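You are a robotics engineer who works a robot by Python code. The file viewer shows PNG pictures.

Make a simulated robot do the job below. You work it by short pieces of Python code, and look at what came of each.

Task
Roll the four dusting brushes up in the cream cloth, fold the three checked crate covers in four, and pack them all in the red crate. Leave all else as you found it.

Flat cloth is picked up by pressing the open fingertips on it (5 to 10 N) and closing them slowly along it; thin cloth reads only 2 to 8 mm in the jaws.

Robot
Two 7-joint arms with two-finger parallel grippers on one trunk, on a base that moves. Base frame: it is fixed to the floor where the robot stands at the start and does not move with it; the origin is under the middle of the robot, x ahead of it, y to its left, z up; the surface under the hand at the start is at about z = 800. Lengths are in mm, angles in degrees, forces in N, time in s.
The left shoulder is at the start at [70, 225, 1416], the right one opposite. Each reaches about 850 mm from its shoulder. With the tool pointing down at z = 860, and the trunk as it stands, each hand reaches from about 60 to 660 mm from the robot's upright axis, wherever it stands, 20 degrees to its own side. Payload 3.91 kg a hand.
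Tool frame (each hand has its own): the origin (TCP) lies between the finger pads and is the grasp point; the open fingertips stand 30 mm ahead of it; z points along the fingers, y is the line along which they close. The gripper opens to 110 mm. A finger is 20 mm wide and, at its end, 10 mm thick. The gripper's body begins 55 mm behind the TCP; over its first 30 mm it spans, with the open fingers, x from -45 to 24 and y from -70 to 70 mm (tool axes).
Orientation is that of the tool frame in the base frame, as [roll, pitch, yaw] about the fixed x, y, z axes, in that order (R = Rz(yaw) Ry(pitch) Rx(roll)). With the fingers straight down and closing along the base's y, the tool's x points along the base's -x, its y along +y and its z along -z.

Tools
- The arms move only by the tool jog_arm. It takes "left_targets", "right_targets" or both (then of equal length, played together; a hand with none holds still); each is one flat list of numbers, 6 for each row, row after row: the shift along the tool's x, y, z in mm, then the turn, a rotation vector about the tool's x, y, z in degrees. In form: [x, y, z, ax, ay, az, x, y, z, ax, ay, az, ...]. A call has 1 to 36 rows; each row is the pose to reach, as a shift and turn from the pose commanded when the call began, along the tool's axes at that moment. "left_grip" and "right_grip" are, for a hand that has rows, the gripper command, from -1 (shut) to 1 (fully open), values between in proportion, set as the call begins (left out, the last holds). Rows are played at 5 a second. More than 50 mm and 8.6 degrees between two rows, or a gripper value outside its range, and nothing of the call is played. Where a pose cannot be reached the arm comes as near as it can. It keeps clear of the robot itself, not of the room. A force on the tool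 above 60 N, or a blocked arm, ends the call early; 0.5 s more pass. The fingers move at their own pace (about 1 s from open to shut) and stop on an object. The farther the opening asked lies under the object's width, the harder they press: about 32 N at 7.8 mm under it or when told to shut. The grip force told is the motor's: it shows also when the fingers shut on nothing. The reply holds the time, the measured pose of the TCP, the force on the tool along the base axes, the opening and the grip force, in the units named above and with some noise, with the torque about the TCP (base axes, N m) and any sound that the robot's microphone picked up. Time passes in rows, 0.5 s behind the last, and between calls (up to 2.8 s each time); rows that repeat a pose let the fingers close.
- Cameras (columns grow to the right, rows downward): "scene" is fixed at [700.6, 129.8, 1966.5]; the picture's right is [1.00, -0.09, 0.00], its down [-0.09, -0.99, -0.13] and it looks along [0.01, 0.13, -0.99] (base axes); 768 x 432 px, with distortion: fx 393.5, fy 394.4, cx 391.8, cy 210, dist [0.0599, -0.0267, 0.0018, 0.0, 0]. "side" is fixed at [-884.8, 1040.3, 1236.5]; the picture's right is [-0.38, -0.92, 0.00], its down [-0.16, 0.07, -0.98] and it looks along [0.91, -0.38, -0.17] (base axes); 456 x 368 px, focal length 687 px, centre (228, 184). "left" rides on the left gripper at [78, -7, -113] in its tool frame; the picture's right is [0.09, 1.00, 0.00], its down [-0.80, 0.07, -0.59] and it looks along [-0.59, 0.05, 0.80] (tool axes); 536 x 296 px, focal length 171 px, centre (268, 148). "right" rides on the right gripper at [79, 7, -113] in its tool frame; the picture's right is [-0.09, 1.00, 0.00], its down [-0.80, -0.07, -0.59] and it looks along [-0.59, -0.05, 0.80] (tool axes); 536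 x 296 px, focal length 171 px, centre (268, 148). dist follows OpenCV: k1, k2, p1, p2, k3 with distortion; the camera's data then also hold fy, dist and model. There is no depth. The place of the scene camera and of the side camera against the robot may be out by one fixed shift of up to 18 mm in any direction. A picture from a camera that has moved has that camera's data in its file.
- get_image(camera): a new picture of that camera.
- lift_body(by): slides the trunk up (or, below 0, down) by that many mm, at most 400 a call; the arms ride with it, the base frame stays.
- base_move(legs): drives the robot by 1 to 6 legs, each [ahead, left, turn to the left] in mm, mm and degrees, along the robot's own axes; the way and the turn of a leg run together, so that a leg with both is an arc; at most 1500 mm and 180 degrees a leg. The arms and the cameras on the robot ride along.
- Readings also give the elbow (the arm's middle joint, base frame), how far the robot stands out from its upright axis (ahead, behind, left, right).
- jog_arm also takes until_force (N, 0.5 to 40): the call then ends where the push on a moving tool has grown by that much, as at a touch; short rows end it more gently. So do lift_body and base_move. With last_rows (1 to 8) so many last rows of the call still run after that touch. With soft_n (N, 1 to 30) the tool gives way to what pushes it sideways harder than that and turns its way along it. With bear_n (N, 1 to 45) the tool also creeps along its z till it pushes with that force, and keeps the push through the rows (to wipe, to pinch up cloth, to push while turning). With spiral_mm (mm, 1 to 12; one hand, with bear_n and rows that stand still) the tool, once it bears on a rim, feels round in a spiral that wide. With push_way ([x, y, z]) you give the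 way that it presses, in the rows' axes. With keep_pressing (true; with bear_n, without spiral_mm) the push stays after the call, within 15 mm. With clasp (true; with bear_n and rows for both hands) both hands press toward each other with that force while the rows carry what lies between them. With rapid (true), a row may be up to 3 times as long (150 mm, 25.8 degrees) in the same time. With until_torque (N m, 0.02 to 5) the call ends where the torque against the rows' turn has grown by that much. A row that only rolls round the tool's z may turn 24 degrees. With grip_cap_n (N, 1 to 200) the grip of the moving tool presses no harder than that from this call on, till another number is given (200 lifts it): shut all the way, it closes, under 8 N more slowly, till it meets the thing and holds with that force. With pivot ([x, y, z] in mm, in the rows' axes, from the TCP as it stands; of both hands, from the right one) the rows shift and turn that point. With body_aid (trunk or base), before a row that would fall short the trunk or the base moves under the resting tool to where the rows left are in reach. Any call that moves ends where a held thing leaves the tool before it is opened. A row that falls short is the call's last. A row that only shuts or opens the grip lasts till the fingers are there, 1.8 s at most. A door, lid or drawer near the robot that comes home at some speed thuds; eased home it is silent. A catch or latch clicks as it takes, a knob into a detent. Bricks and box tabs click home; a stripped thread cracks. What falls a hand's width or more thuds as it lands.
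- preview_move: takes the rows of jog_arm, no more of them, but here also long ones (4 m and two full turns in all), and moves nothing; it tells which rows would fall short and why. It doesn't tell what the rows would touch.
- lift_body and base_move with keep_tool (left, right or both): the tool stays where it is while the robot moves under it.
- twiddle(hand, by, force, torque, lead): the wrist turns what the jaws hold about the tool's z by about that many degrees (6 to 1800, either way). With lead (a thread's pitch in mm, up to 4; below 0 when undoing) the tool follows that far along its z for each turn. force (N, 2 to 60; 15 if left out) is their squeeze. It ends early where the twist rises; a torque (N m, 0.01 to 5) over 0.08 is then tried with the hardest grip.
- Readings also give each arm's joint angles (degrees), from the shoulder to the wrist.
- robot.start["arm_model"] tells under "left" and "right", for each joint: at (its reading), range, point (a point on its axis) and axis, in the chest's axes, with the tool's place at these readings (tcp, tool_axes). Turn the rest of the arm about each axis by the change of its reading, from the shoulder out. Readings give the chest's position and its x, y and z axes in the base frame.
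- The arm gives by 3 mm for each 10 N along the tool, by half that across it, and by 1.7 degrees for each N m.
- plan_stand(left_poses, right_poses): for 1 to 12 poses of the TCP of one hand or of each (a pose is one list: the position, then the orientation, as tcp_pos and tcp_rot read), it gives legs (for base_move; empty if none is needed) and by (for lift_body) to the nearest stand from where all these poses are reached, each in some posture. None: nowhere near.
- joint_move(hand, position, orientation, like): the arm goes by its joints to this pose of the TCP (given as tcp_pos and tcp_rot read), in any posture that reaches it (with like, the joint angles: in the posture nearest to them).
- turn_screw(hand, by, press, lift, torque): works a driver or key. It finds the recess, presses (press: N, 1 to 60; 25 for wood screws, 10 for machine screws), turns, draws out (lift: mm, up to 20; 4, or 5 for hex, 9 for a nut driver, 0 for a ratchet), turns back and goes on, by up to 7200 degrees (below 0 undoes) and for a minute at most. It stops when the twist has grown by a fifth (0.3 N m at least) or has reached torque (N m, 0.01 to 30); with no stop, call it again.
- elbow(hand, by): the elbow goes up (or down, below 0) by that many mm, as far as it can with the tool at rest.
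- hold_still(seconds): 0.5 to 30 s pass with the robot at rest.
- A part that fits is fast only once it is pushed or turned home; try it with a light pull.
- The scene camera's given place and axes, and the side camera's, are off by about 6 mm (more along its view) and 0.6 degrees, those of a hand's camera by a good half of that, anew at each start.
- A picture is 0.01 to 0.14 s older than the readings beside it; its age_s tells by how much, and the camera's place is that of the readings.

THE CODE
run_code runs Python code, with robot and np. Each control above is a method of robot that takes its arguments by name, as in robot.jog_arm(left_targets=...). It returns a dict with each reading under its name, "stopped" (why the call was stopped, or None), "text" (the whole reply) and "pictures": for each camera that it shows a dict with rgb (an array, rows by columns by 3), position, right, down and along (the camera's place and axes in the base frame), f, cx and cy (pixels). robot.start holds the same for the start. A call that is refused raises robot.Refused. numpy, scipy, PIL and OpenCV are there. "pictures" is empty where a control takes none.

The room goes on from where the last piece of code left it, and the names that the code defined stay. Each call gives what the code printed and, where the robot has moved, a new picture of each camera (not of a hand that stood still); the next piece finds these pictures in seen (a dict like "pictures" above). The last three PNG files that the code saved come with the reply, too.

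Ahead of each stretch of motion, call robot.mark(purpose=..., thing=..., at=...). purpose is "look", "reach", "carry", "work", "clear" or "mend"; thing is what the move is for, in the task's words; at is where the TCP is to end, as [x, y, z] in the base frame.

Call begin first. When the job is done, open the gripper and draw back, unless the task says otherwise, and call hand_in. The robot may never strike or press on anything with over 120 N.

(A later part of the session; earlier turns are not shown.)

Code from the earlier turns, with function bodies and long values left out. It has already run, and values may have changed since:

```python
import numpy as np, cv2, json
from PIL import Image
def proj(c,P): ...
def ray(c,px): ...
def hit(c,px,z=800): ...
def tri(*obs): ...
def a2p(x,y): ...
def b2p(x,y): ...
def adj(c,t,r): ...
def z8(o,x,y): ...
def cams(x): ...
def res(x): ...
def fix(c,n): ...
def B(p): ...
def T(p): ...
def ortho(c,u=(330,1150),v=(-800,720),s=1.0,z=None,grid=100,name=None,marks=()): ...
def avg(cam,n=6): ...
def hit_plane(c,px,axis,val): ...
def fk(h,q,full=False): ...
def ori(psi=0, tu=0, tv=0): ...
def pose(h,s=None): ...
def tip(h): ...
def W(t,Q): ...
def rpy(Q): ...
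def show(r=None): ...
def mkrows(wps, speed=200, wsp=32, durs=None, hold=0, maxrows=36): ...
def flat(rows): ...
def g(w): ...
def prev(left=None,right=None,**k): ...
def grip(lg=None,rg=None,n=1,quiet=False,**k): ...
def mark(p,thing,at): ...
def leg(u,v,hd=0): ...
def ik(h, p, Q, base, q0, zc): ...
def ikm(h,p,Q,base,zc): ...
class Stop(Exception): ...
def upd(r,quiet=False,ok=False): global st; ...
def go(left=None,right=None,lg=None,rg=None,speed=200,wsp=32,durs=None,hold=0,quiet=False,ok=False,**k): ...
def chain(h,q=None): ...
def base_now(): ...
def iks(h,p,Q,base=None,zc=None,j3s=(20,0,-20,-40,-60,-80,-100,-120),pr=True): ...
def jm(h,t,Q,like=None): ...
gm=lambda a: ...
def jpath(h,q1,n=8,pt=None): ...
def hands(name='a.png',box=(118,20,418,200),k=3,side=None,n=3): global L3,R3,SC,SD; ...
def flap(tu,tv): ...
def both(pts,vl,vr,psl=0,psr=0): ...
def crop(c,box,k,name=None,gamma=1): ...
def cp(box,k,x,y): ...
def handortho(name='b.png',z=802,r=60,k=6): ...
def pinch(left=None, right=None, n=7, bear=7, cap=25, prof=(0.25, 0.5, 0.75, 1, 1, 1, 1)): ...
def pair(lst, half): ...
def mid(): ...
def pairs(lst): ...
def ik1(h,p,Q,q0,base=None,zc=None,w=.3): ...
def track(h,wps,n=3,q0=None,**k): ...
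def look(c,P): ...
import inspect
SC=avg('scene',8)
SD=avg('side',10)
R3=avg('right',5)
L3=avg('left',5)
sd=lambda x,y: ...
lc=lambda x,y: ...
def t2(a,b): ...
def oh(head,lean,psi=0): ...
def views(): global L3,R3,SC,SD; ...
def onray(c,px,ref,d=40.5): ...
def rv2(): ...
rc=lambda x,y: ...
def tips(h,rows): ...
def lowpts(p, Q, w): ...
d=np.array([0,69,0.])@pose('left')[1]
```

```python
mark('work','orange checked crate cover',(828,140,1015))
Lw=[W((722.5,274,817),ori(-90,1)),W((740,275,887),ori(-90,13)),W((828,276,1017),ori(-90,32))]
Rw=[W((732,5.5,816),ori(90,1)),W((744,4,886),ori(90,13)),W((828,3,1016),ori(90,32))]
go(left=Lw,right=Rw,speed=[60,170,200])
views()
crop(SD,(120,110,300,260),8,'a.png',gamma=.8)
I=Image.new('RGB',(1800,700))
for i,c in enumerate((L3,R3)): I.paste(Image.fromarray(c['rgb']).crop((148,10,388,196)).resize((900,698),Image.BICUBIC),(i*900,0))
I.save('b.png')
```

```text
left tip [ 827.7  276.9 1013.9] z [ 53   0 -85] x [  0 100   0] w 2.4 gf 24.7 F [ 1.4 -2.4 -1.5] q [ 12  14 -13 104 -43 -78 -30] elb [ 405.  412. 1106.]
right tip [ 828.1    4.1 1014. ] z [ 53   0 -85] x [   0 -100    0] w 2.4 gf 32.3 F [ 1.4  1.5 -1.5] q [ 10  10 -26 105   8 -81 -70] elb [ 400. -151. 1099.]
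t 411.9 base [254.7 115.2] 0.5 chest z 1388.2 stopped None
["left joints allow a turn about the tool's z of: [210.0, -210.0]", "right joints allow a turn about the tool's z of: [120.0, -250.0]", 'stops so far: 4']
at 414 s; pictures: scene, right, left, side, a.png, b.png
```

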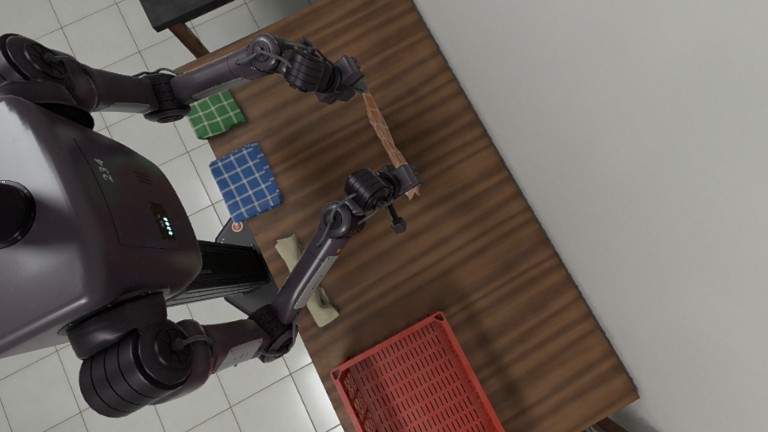

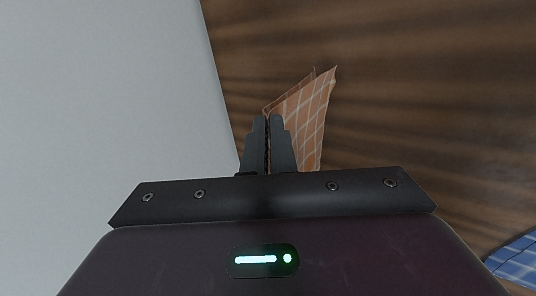

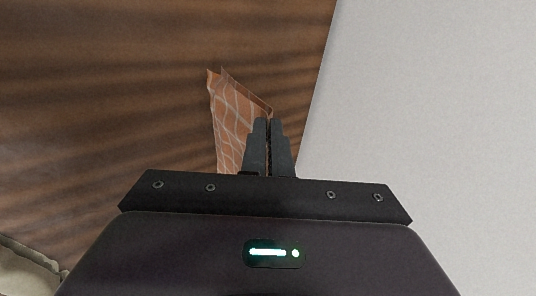

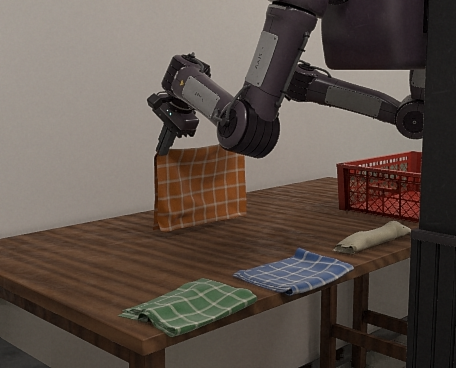

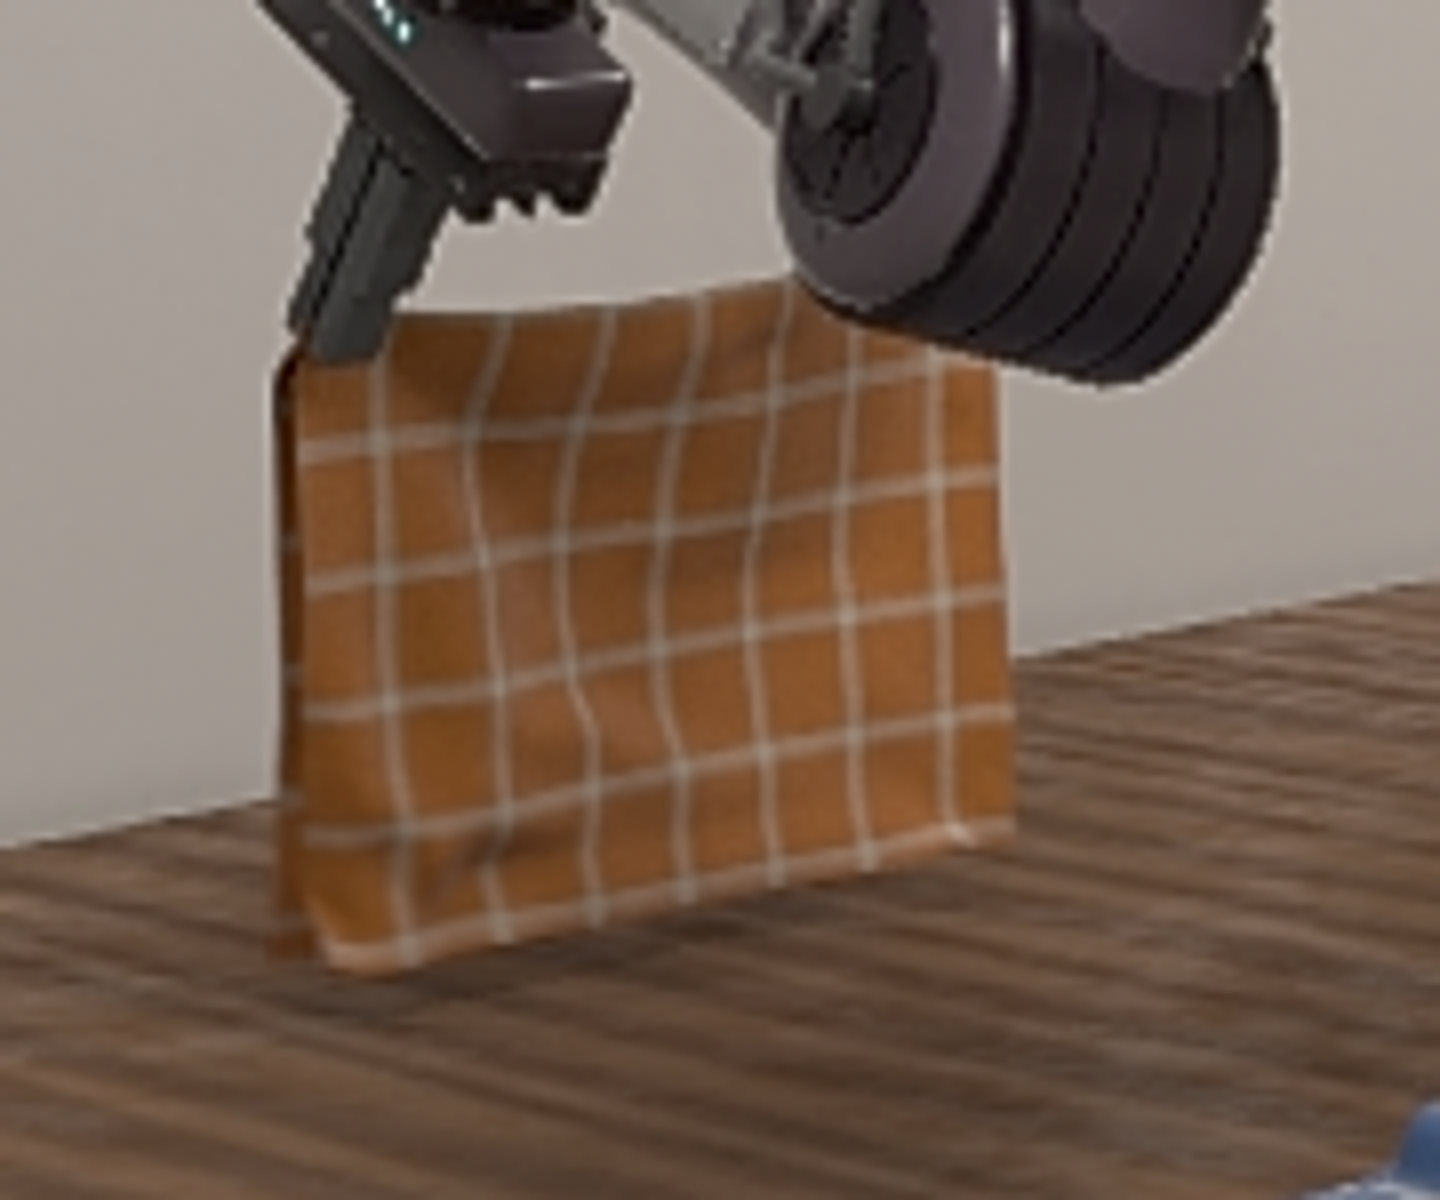

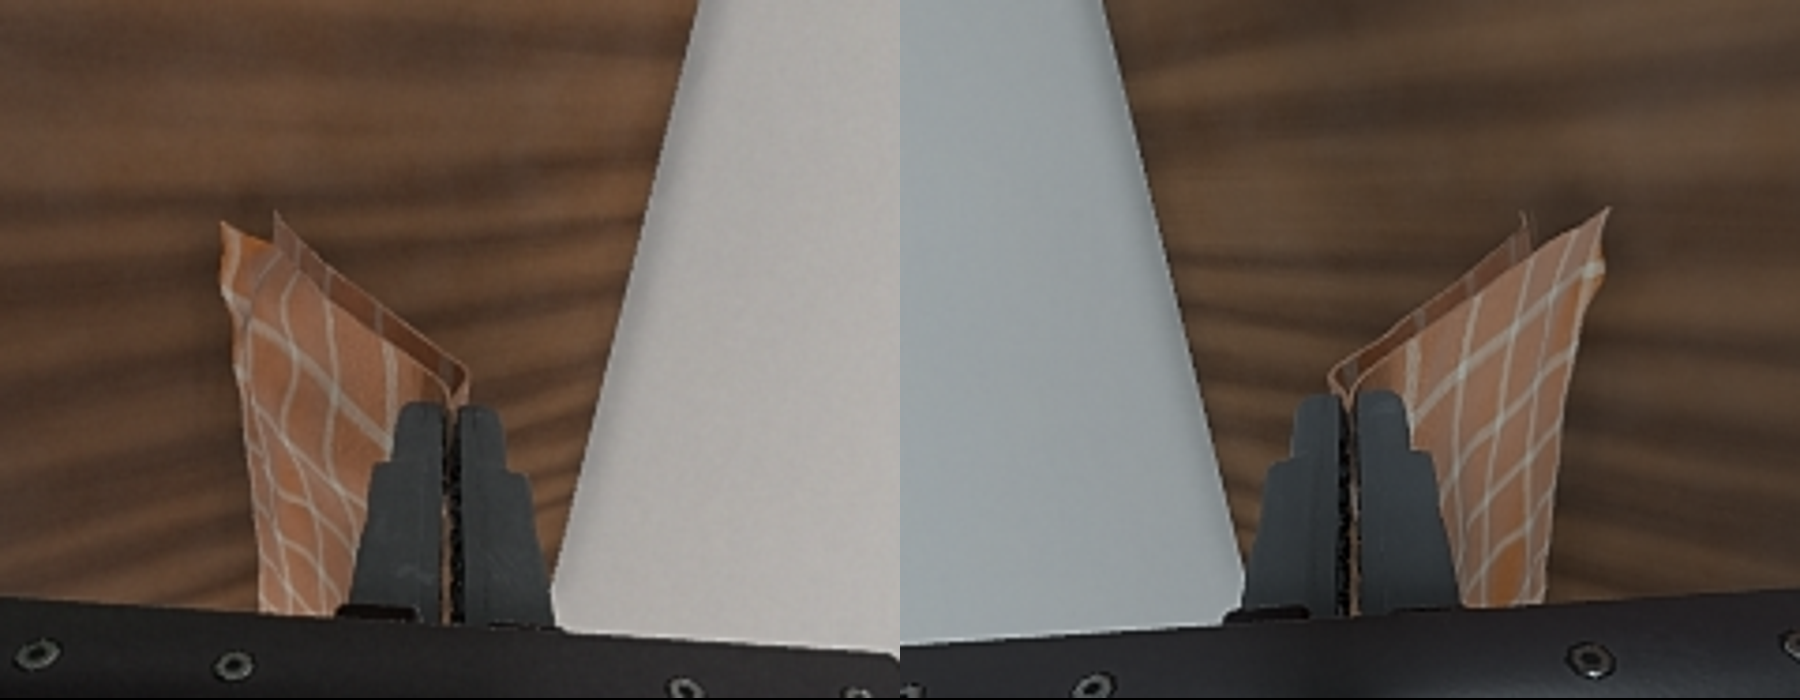

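```python
Lw,Rw=both([(778,981,32),(673,893,34),(577,820,34)],277.5,3,-90,90)
print(lowpts(*Rw[-1],0)[:,2].min())
mark('work','orange checked crate cover',(577,140,820))
go(left=Lw,right=Rw,speed=170)
views()
ortho(SC,(480,900),(-80,360),2.2,name='o.png',grid=50)
I=Image.new('RGB',(1800,600))
for i,c in enumerate((L3,R3)): I.paste(Image.fromarray(c['rgb']).crop((118,0,418,200)).resize((900,600),Image.BICUBIC),(i*900,0))
I.save('b.png')
```

```text
851.3246904242262
left tip [576.2 277.8 820.4] z [ 55   0 -83] x [  0 100   0] w 2.4 gf 25.2 F [ 4.8 -1.9  0.3] q [  0  48 -77 109  38 -50 -40] elb [ 331.  555. 1174.]
right tip [576.3   2.3 819.5] z [ 55   0 -83] x [   0 -100    0] w 2.4 gf 32.0 F [1.2 1.3 0.1] q [-16  33 -58 107  43 -46 -63] elb [ 267. -256. 1134.]
t 417.0 base [254.7 115.2] 0.5 chest z 1387.7 stopped None
["left joints allow a turn about the tool's z of: [190.0, -250.0]", "right joints allow a turn about the tool's z of: [160.0, -240.0]", 'stops so far: 4']
at 417 s; pictures: scene, right, left, side, o.png, b.png
```

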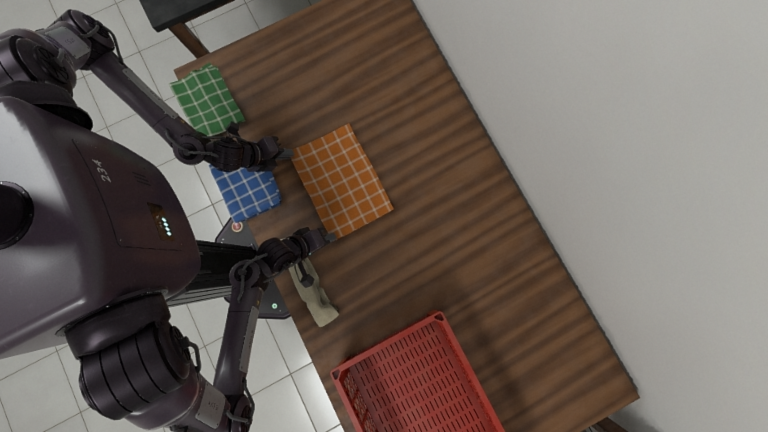

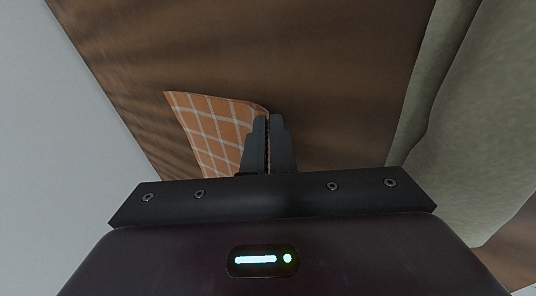

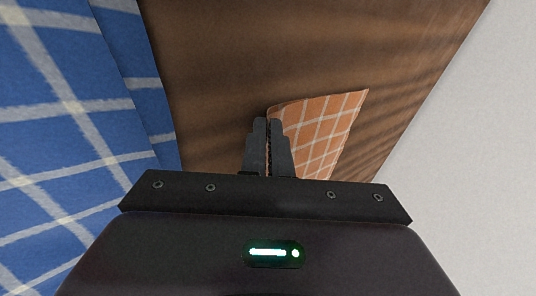

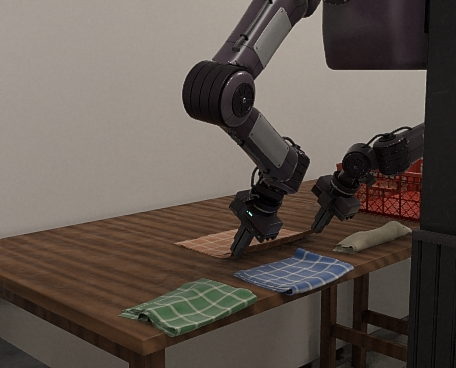

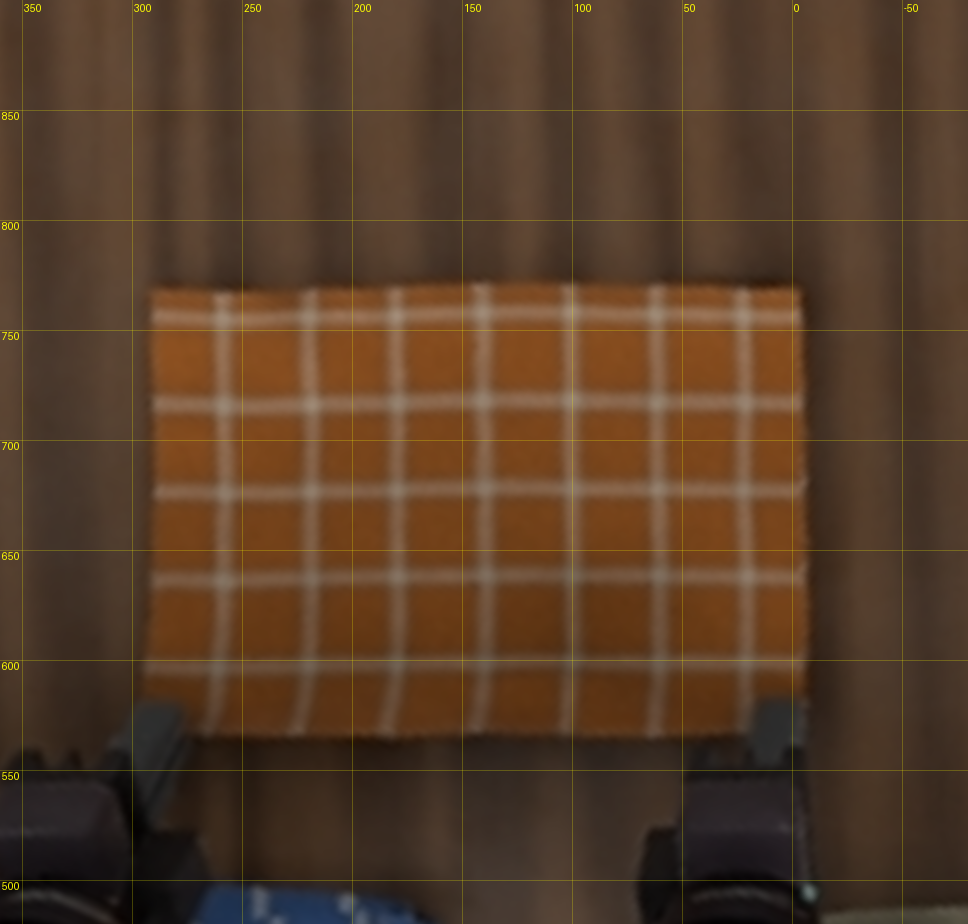

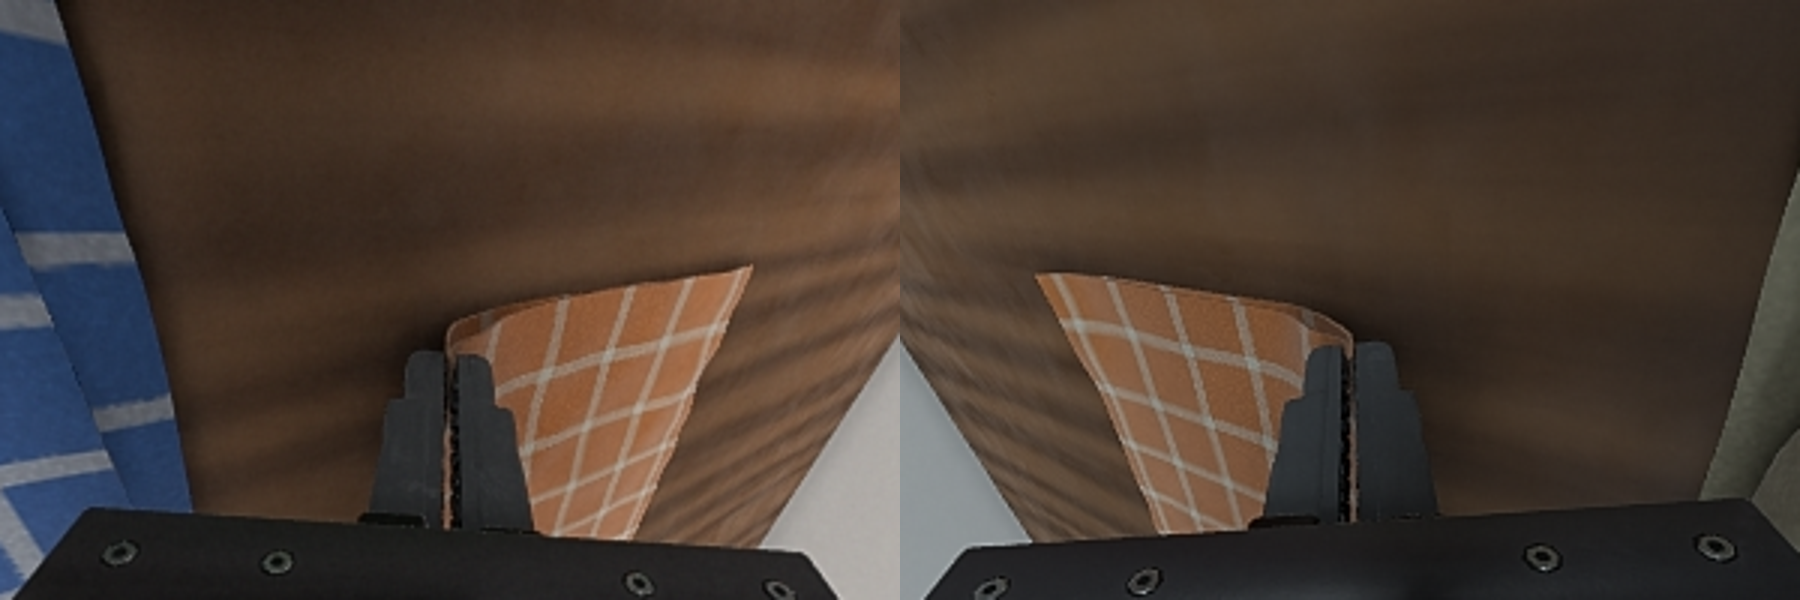

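```python
I=Image.new('RGB',(1800,900))
I.paste(Image.fromarray(L3['rgb']).crop((260,75,380,195)).resize((900,900),Image.BICUBIC),(0,0))
I.paste(Image.fromarray(R3['rgb']).crop((155,75,275,195)).resize((900,900),Image.BICUBIC),(900,0))
I.save('b.png')
crop(SD,(165,220,255,265),16,'a.png',gamma=.8)
```

```text
at 417 s; pictures: b.png, a.png
```

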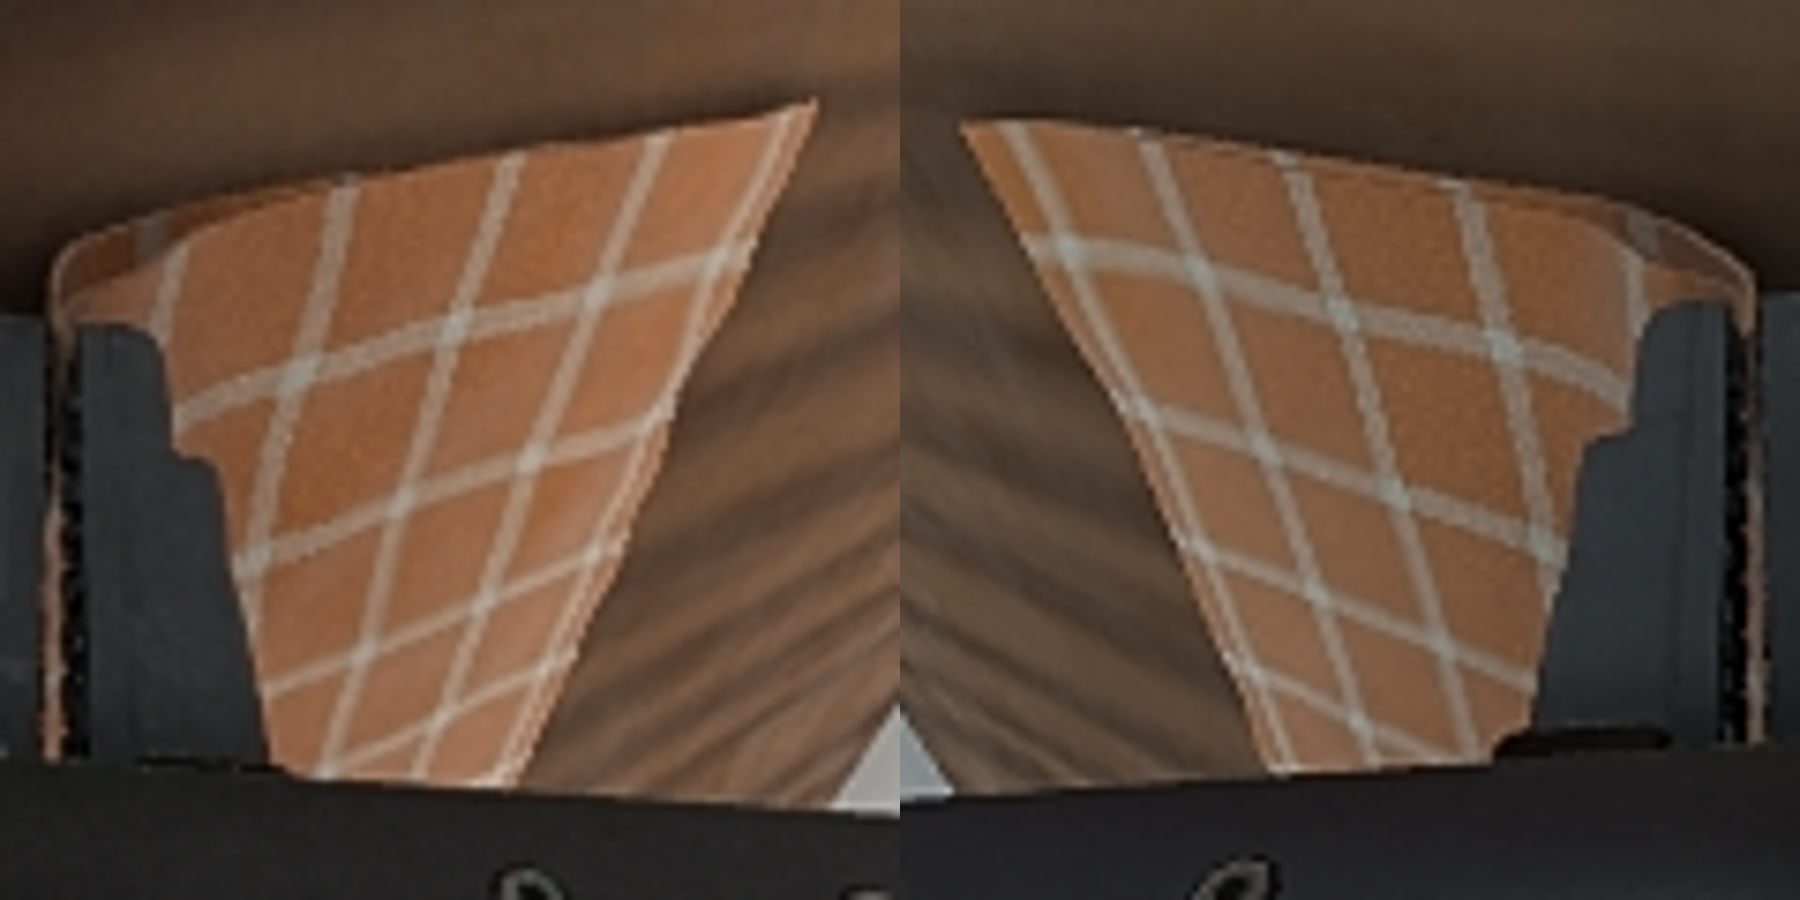

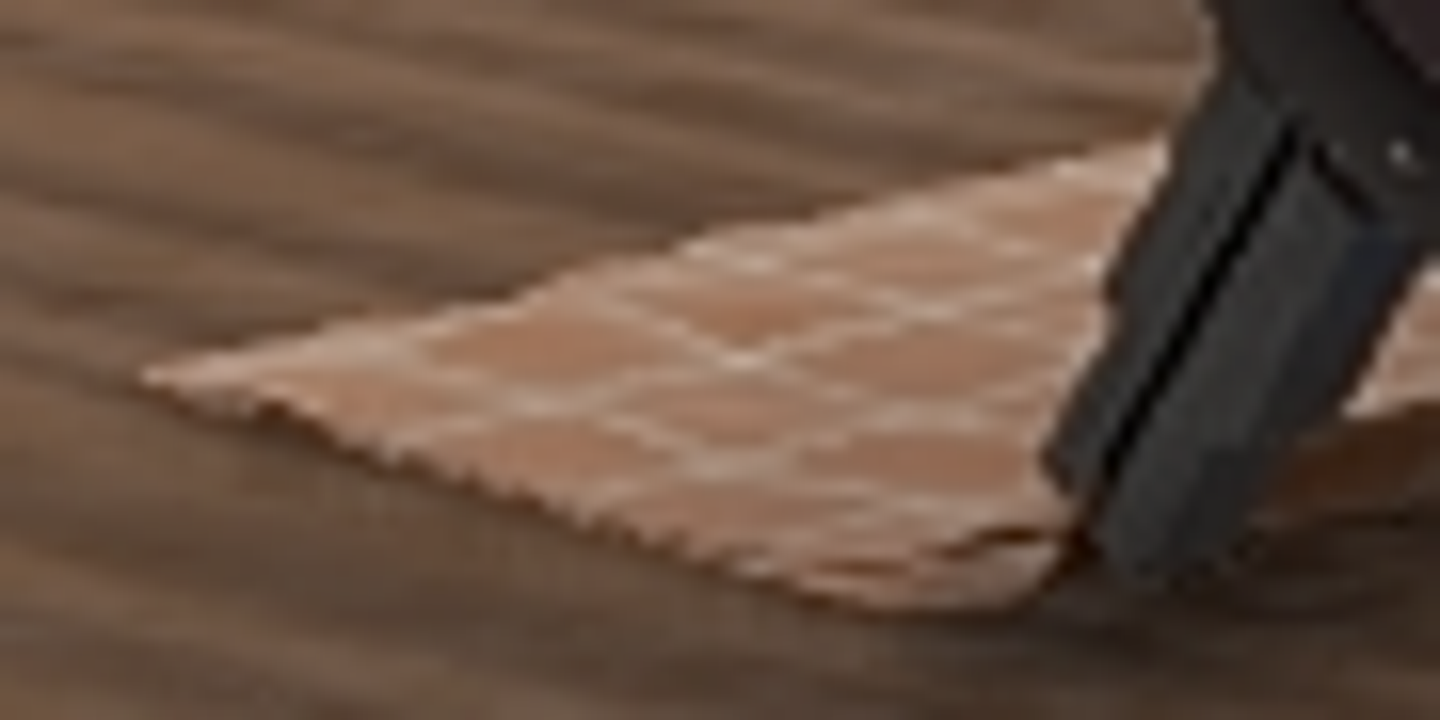

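```python
Lw=[W((553,279,846),ori(-90,32)),W((600,285,885),ori(-105,22)),W((715,235,885),ori(-145,8)),W((778,145,835),ori(-180,-3))]
Rw=[W((553,2,846),ori(90,32)),W((545,20,875),ori(72,25)),W((560,80,868),ori(35,12)),W((582,143,835),ori(0,2))]
track('left',Lw,2);track('right',Rw,2);print(prev(left=Lw,right=Rw)['text'])
```

```text
l [  0  51 -77 113  37 -51 -40] 0.0 [ 324.  559. 1184.]
l [ -1  52 -77 116  39 -53 -42] 0.0 [ 321.  565. 1191.]
l [ -2  55 -64 120  13 -59 -34] 0.0 [ 322.  575. 1203.]
l [-10  48 -39 121 -22 -64 -27] 0.0 [ 301.  553. 1179.]
l [  3  28 -28 106 -64 -68 -27] 0.0 [ 354.  474. 1122.]
l [ 26  22 -39  84 -83 -61 -28] 0.0 [ 463.  439. 1142.]
l [ 37  12 -46  64 -77 -56 -51] 0.0 [ 512.  392. 1161.]
l [ 49  -3 -51  32 -67 -50 -81] 0.0 [ 557.  313. 1202.]
r [-17  33 -59 110  46 -48 -66] 0.0 [ 263. -262. 1135.]
r [-18  35 -60 113  49 -50 -68] 0.0 [ 258. -267. 1139.]
r [-19  32 -59 116  52 -55 -66] 0.0 [ 252. -254. 1133.]
r [-19  28 -57 118  56 -60 -65] 0.0 [ 248. -239. 1127.]
r [-14  17 -58 112  68 -69 -62] 0.0 [ 266. -183. 1102.]
r [-10   7 -56 105  77 -76 -56] 0.0 [ 288. -133. 1090.]
r [ -6  -3 -52  93  82 -77 -47] 0.0 [ 307.  -78. 1089.]
r [ -5 -14 -44  81  78 -75 -34] 0.0 [ 317.  -22. 1100.]
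18 rows: every row is in reach
every row is in reach
at 417 s; pictures: scene, side
```

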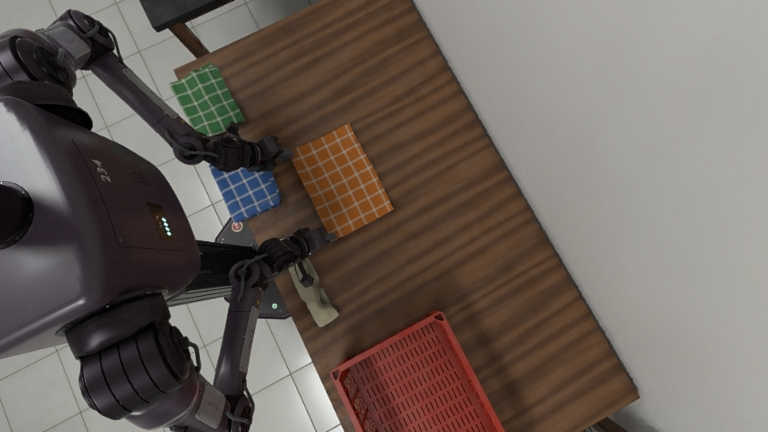

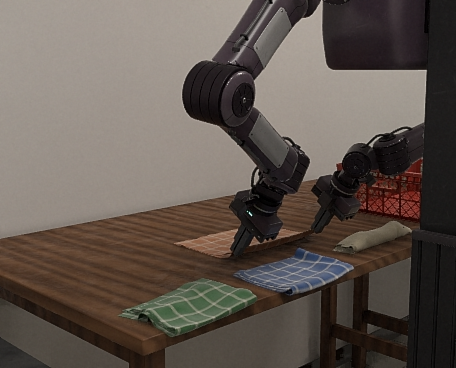

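```python
mark('clear','orange checked crate cover',(553,140,846))
grip(lg=32,rg=32,quiet=True)
mark('reach','orange checked crate cover',(680,143,835))
Lw[-1]=W((772,145,835),ori(-180,-3))
go(left=Lw,right=Rw,lg=None,rg=None,speed=180)
views()
ortho(SC,(480,900),(-80,360),2.2,name='o.png',grid=50)
I=Image.new('RGB',(1750,1250))
I.paste(ortho(L3,(700,820),(-30,320),5,z=803,grid=20),(0,0));I.paste(ortho(R3,(520,640),(-30,320),5,z=806,grid=20),(0,620));I.save('b.png')
```

```text
left tip [772.2 144.6 835.8] z [  -5    0 -100] x [100   0  -5] w 32.3 gf 0.0 F [ 2.3 -0.5 -1.9] q [ 36  -3 -29  45 -59 -73 -97] elb [ 515.  317. 1155.]
right tip [582.5 142.1 834.2] z [   3    0 -100] x [-100   -1   -3] w 32.3 gf 0.1 F [-0.3  0.6  0.8] q [ -3  -6 -52  86  69 -82 -18] elb [ 327.  -61. 1091.]
t 422.8 base [254.7 115.2] 0.5 chest z 1387.8 stopped None
["left joints allow a turn about the tool's z of: [160.0, -100.0]", "right joints allow a turn about the tool's z of: [0.0, -360.0]", 'stops so far: 4']
at 423 s; pictures: scene, right, left, side, o.png, b.png
```

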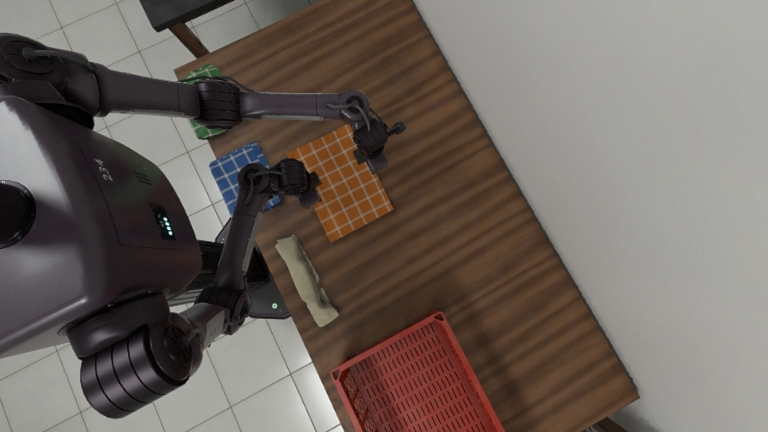

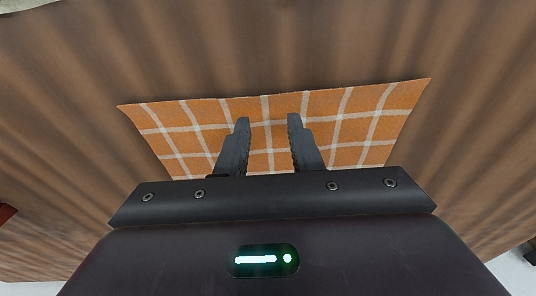

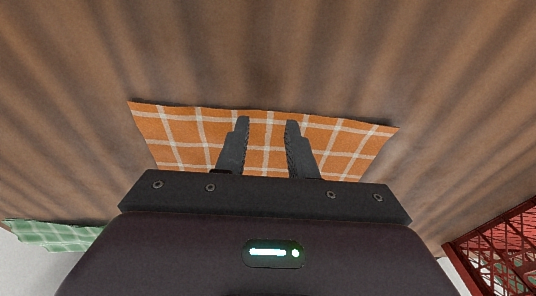

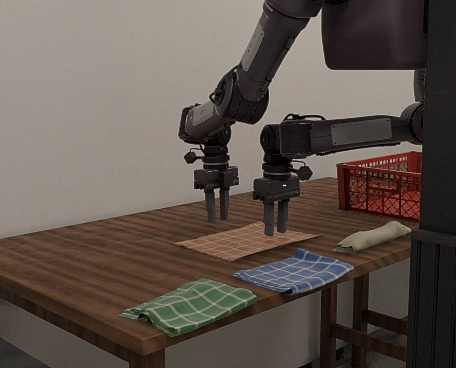

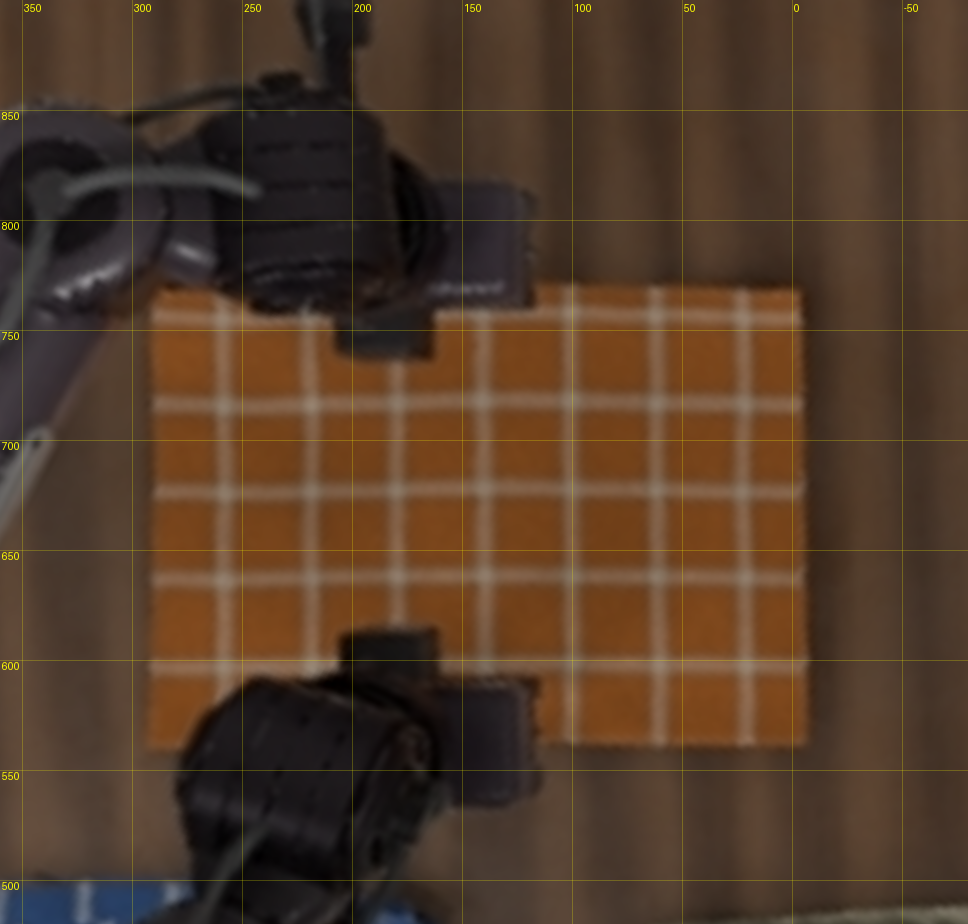

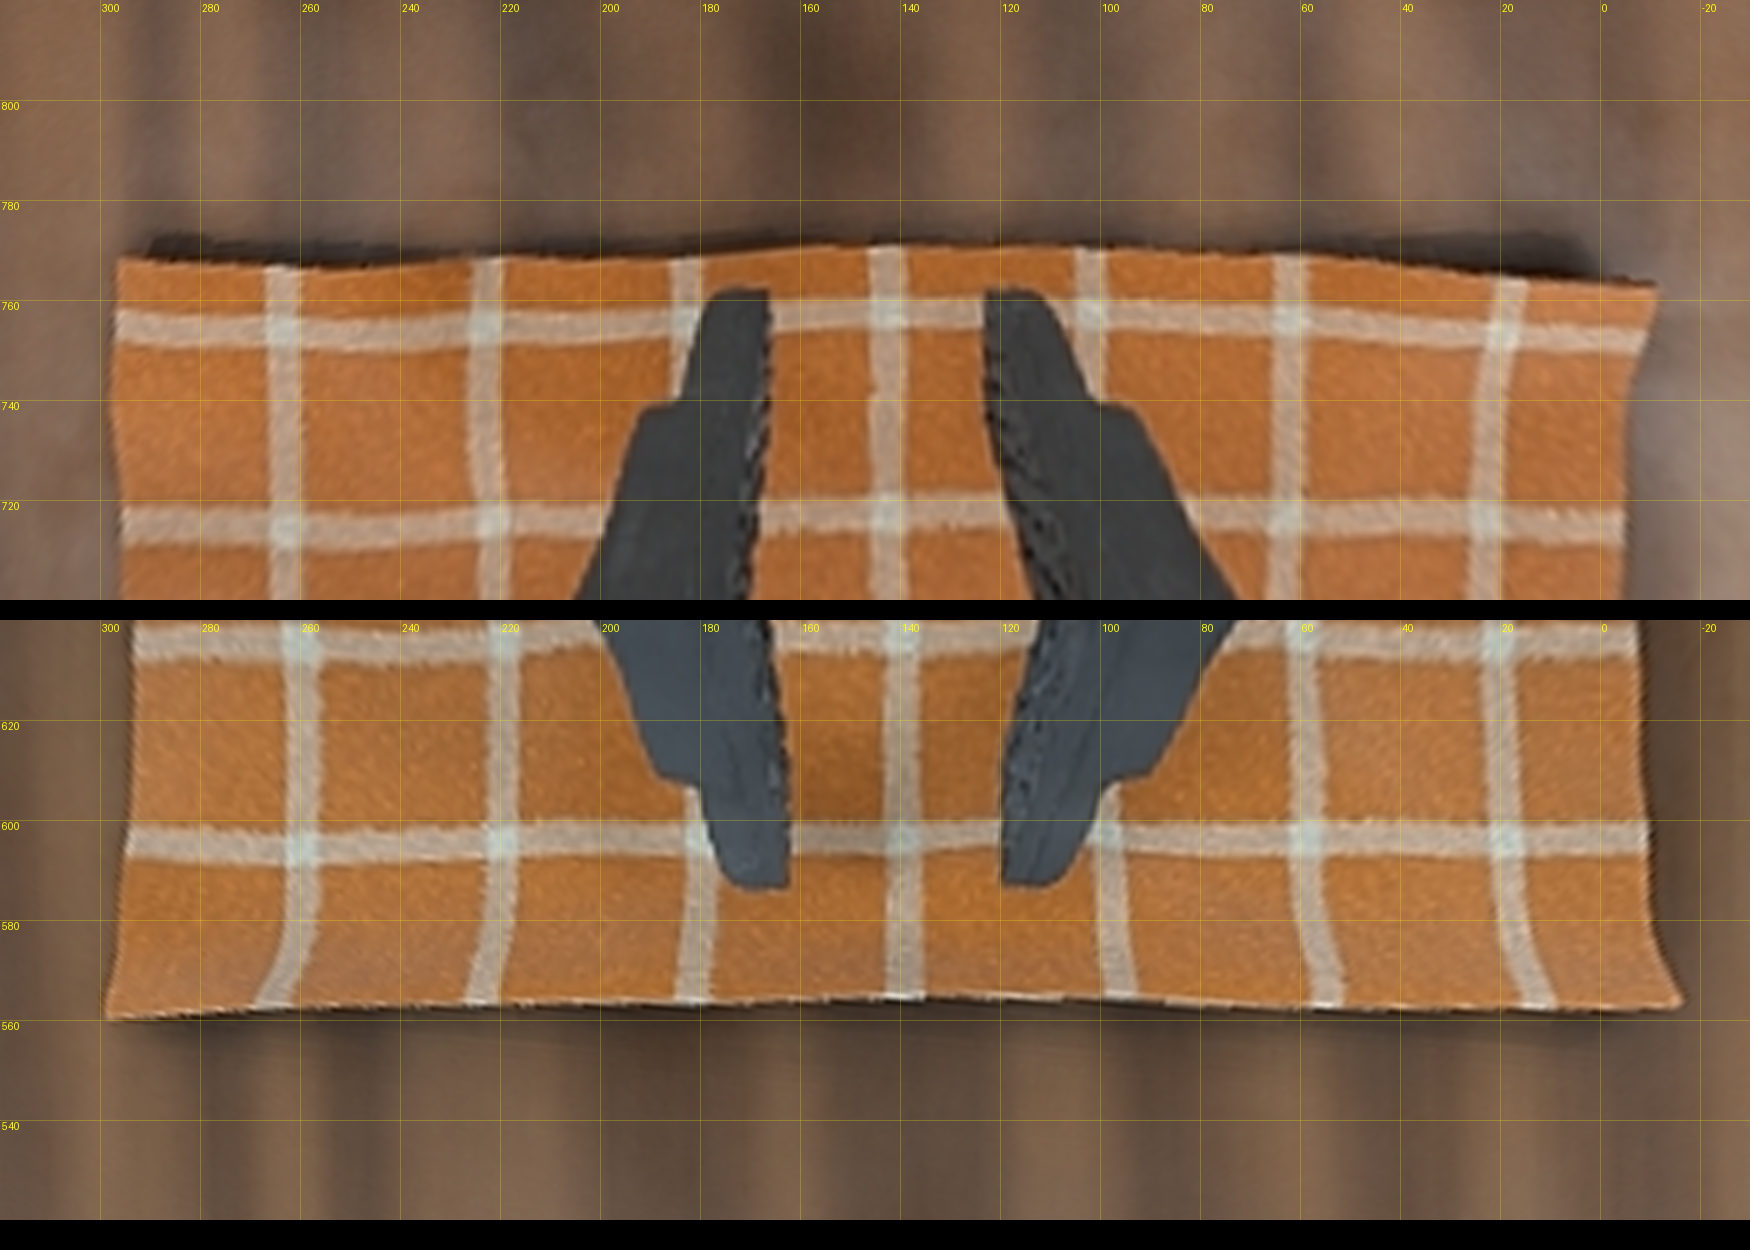

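```python
mark('reach','orange checked crate cover',(585,143,802))
go(right=[W((585,143,801.2),ori(0,0))],left=[W((776,144,822),ori(-180,-4))],lg=54,rg=54,durs=[.9])
d=np.array([-19,0,0.])@pose('right')[1]
mark('work','orange checked crate cover',(566,143,802))
upd(robot.jog_arm(right_targets=[float(round(x,2)) for f in (.2,.5,.8,1) for x in np.r_[d*f,0,0,0]]))
views()
ortho(SC,(480,900),(-80,360),2.2,name='o.png',grid=50)
I=Image.new('RGB',(1750,1250))
I.paste(ortho(L3,(700,820),(-30,320),5,z=803,grid=20),(0,0));I.paste(ortho(R3,(520,640),(-30,320),5,z=806,grid=20),(0,620));I.save('b.png')
```

```text
left tip [775.8 143.8 821.9] z [  -7    0 -100] x [100   0  -7] w 54.3 gf 0.0 F [ 2.8 -1.   2.2] q [  38   -4  -30   39  -55  -69 -101] elb [ 525.  312. 1163.]
right tip [585.  143.6 802.2] z [   0    0 -100] x [-100    0    0] w 54.3 gf 0.1 F [-0.   1.8  2.8] q [ -5  -6 -46  82  49 -79  -3] elb [ 319.  -59. 1091.]
t 424.9 base [254.7 115.2] 0.5 chest z 1387.5 stopped None
["left joints allow a turn about the tool's z of: [150.0, -100.0]", "right joints allow a turn about the tool's z of: [0.0, -360.0]", 'stops so far: 4']
left tip [775.7 143.7 821.7] z [  -7    0 -100] x [100  -1  -7] w 54.3 gf 0.0 F [ 2.9 -0.9  2.2] q [  38   -4  -30   39  -55  -69 -101] elb [ 524.  312. 1163.]
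right tip [566.5 143.9 802.2] z [   0    0 -100] x [-100    0    0] w 54.3 gf 0.1 F [2.2 0.5 1.5] q [ -7  -5 -48  84  51 -79  -2] elb [ 307.  -66. 1091.]
t 425.9 base [254.7 115.2] 0.5 chest z 1387.5 stopped None
["right joints allow a turn about the tool's z of: [10.0, -360.0]", 'stops so far: 4']
at 426 s; pictures: scene, right, left, side, o.png, b.png
```

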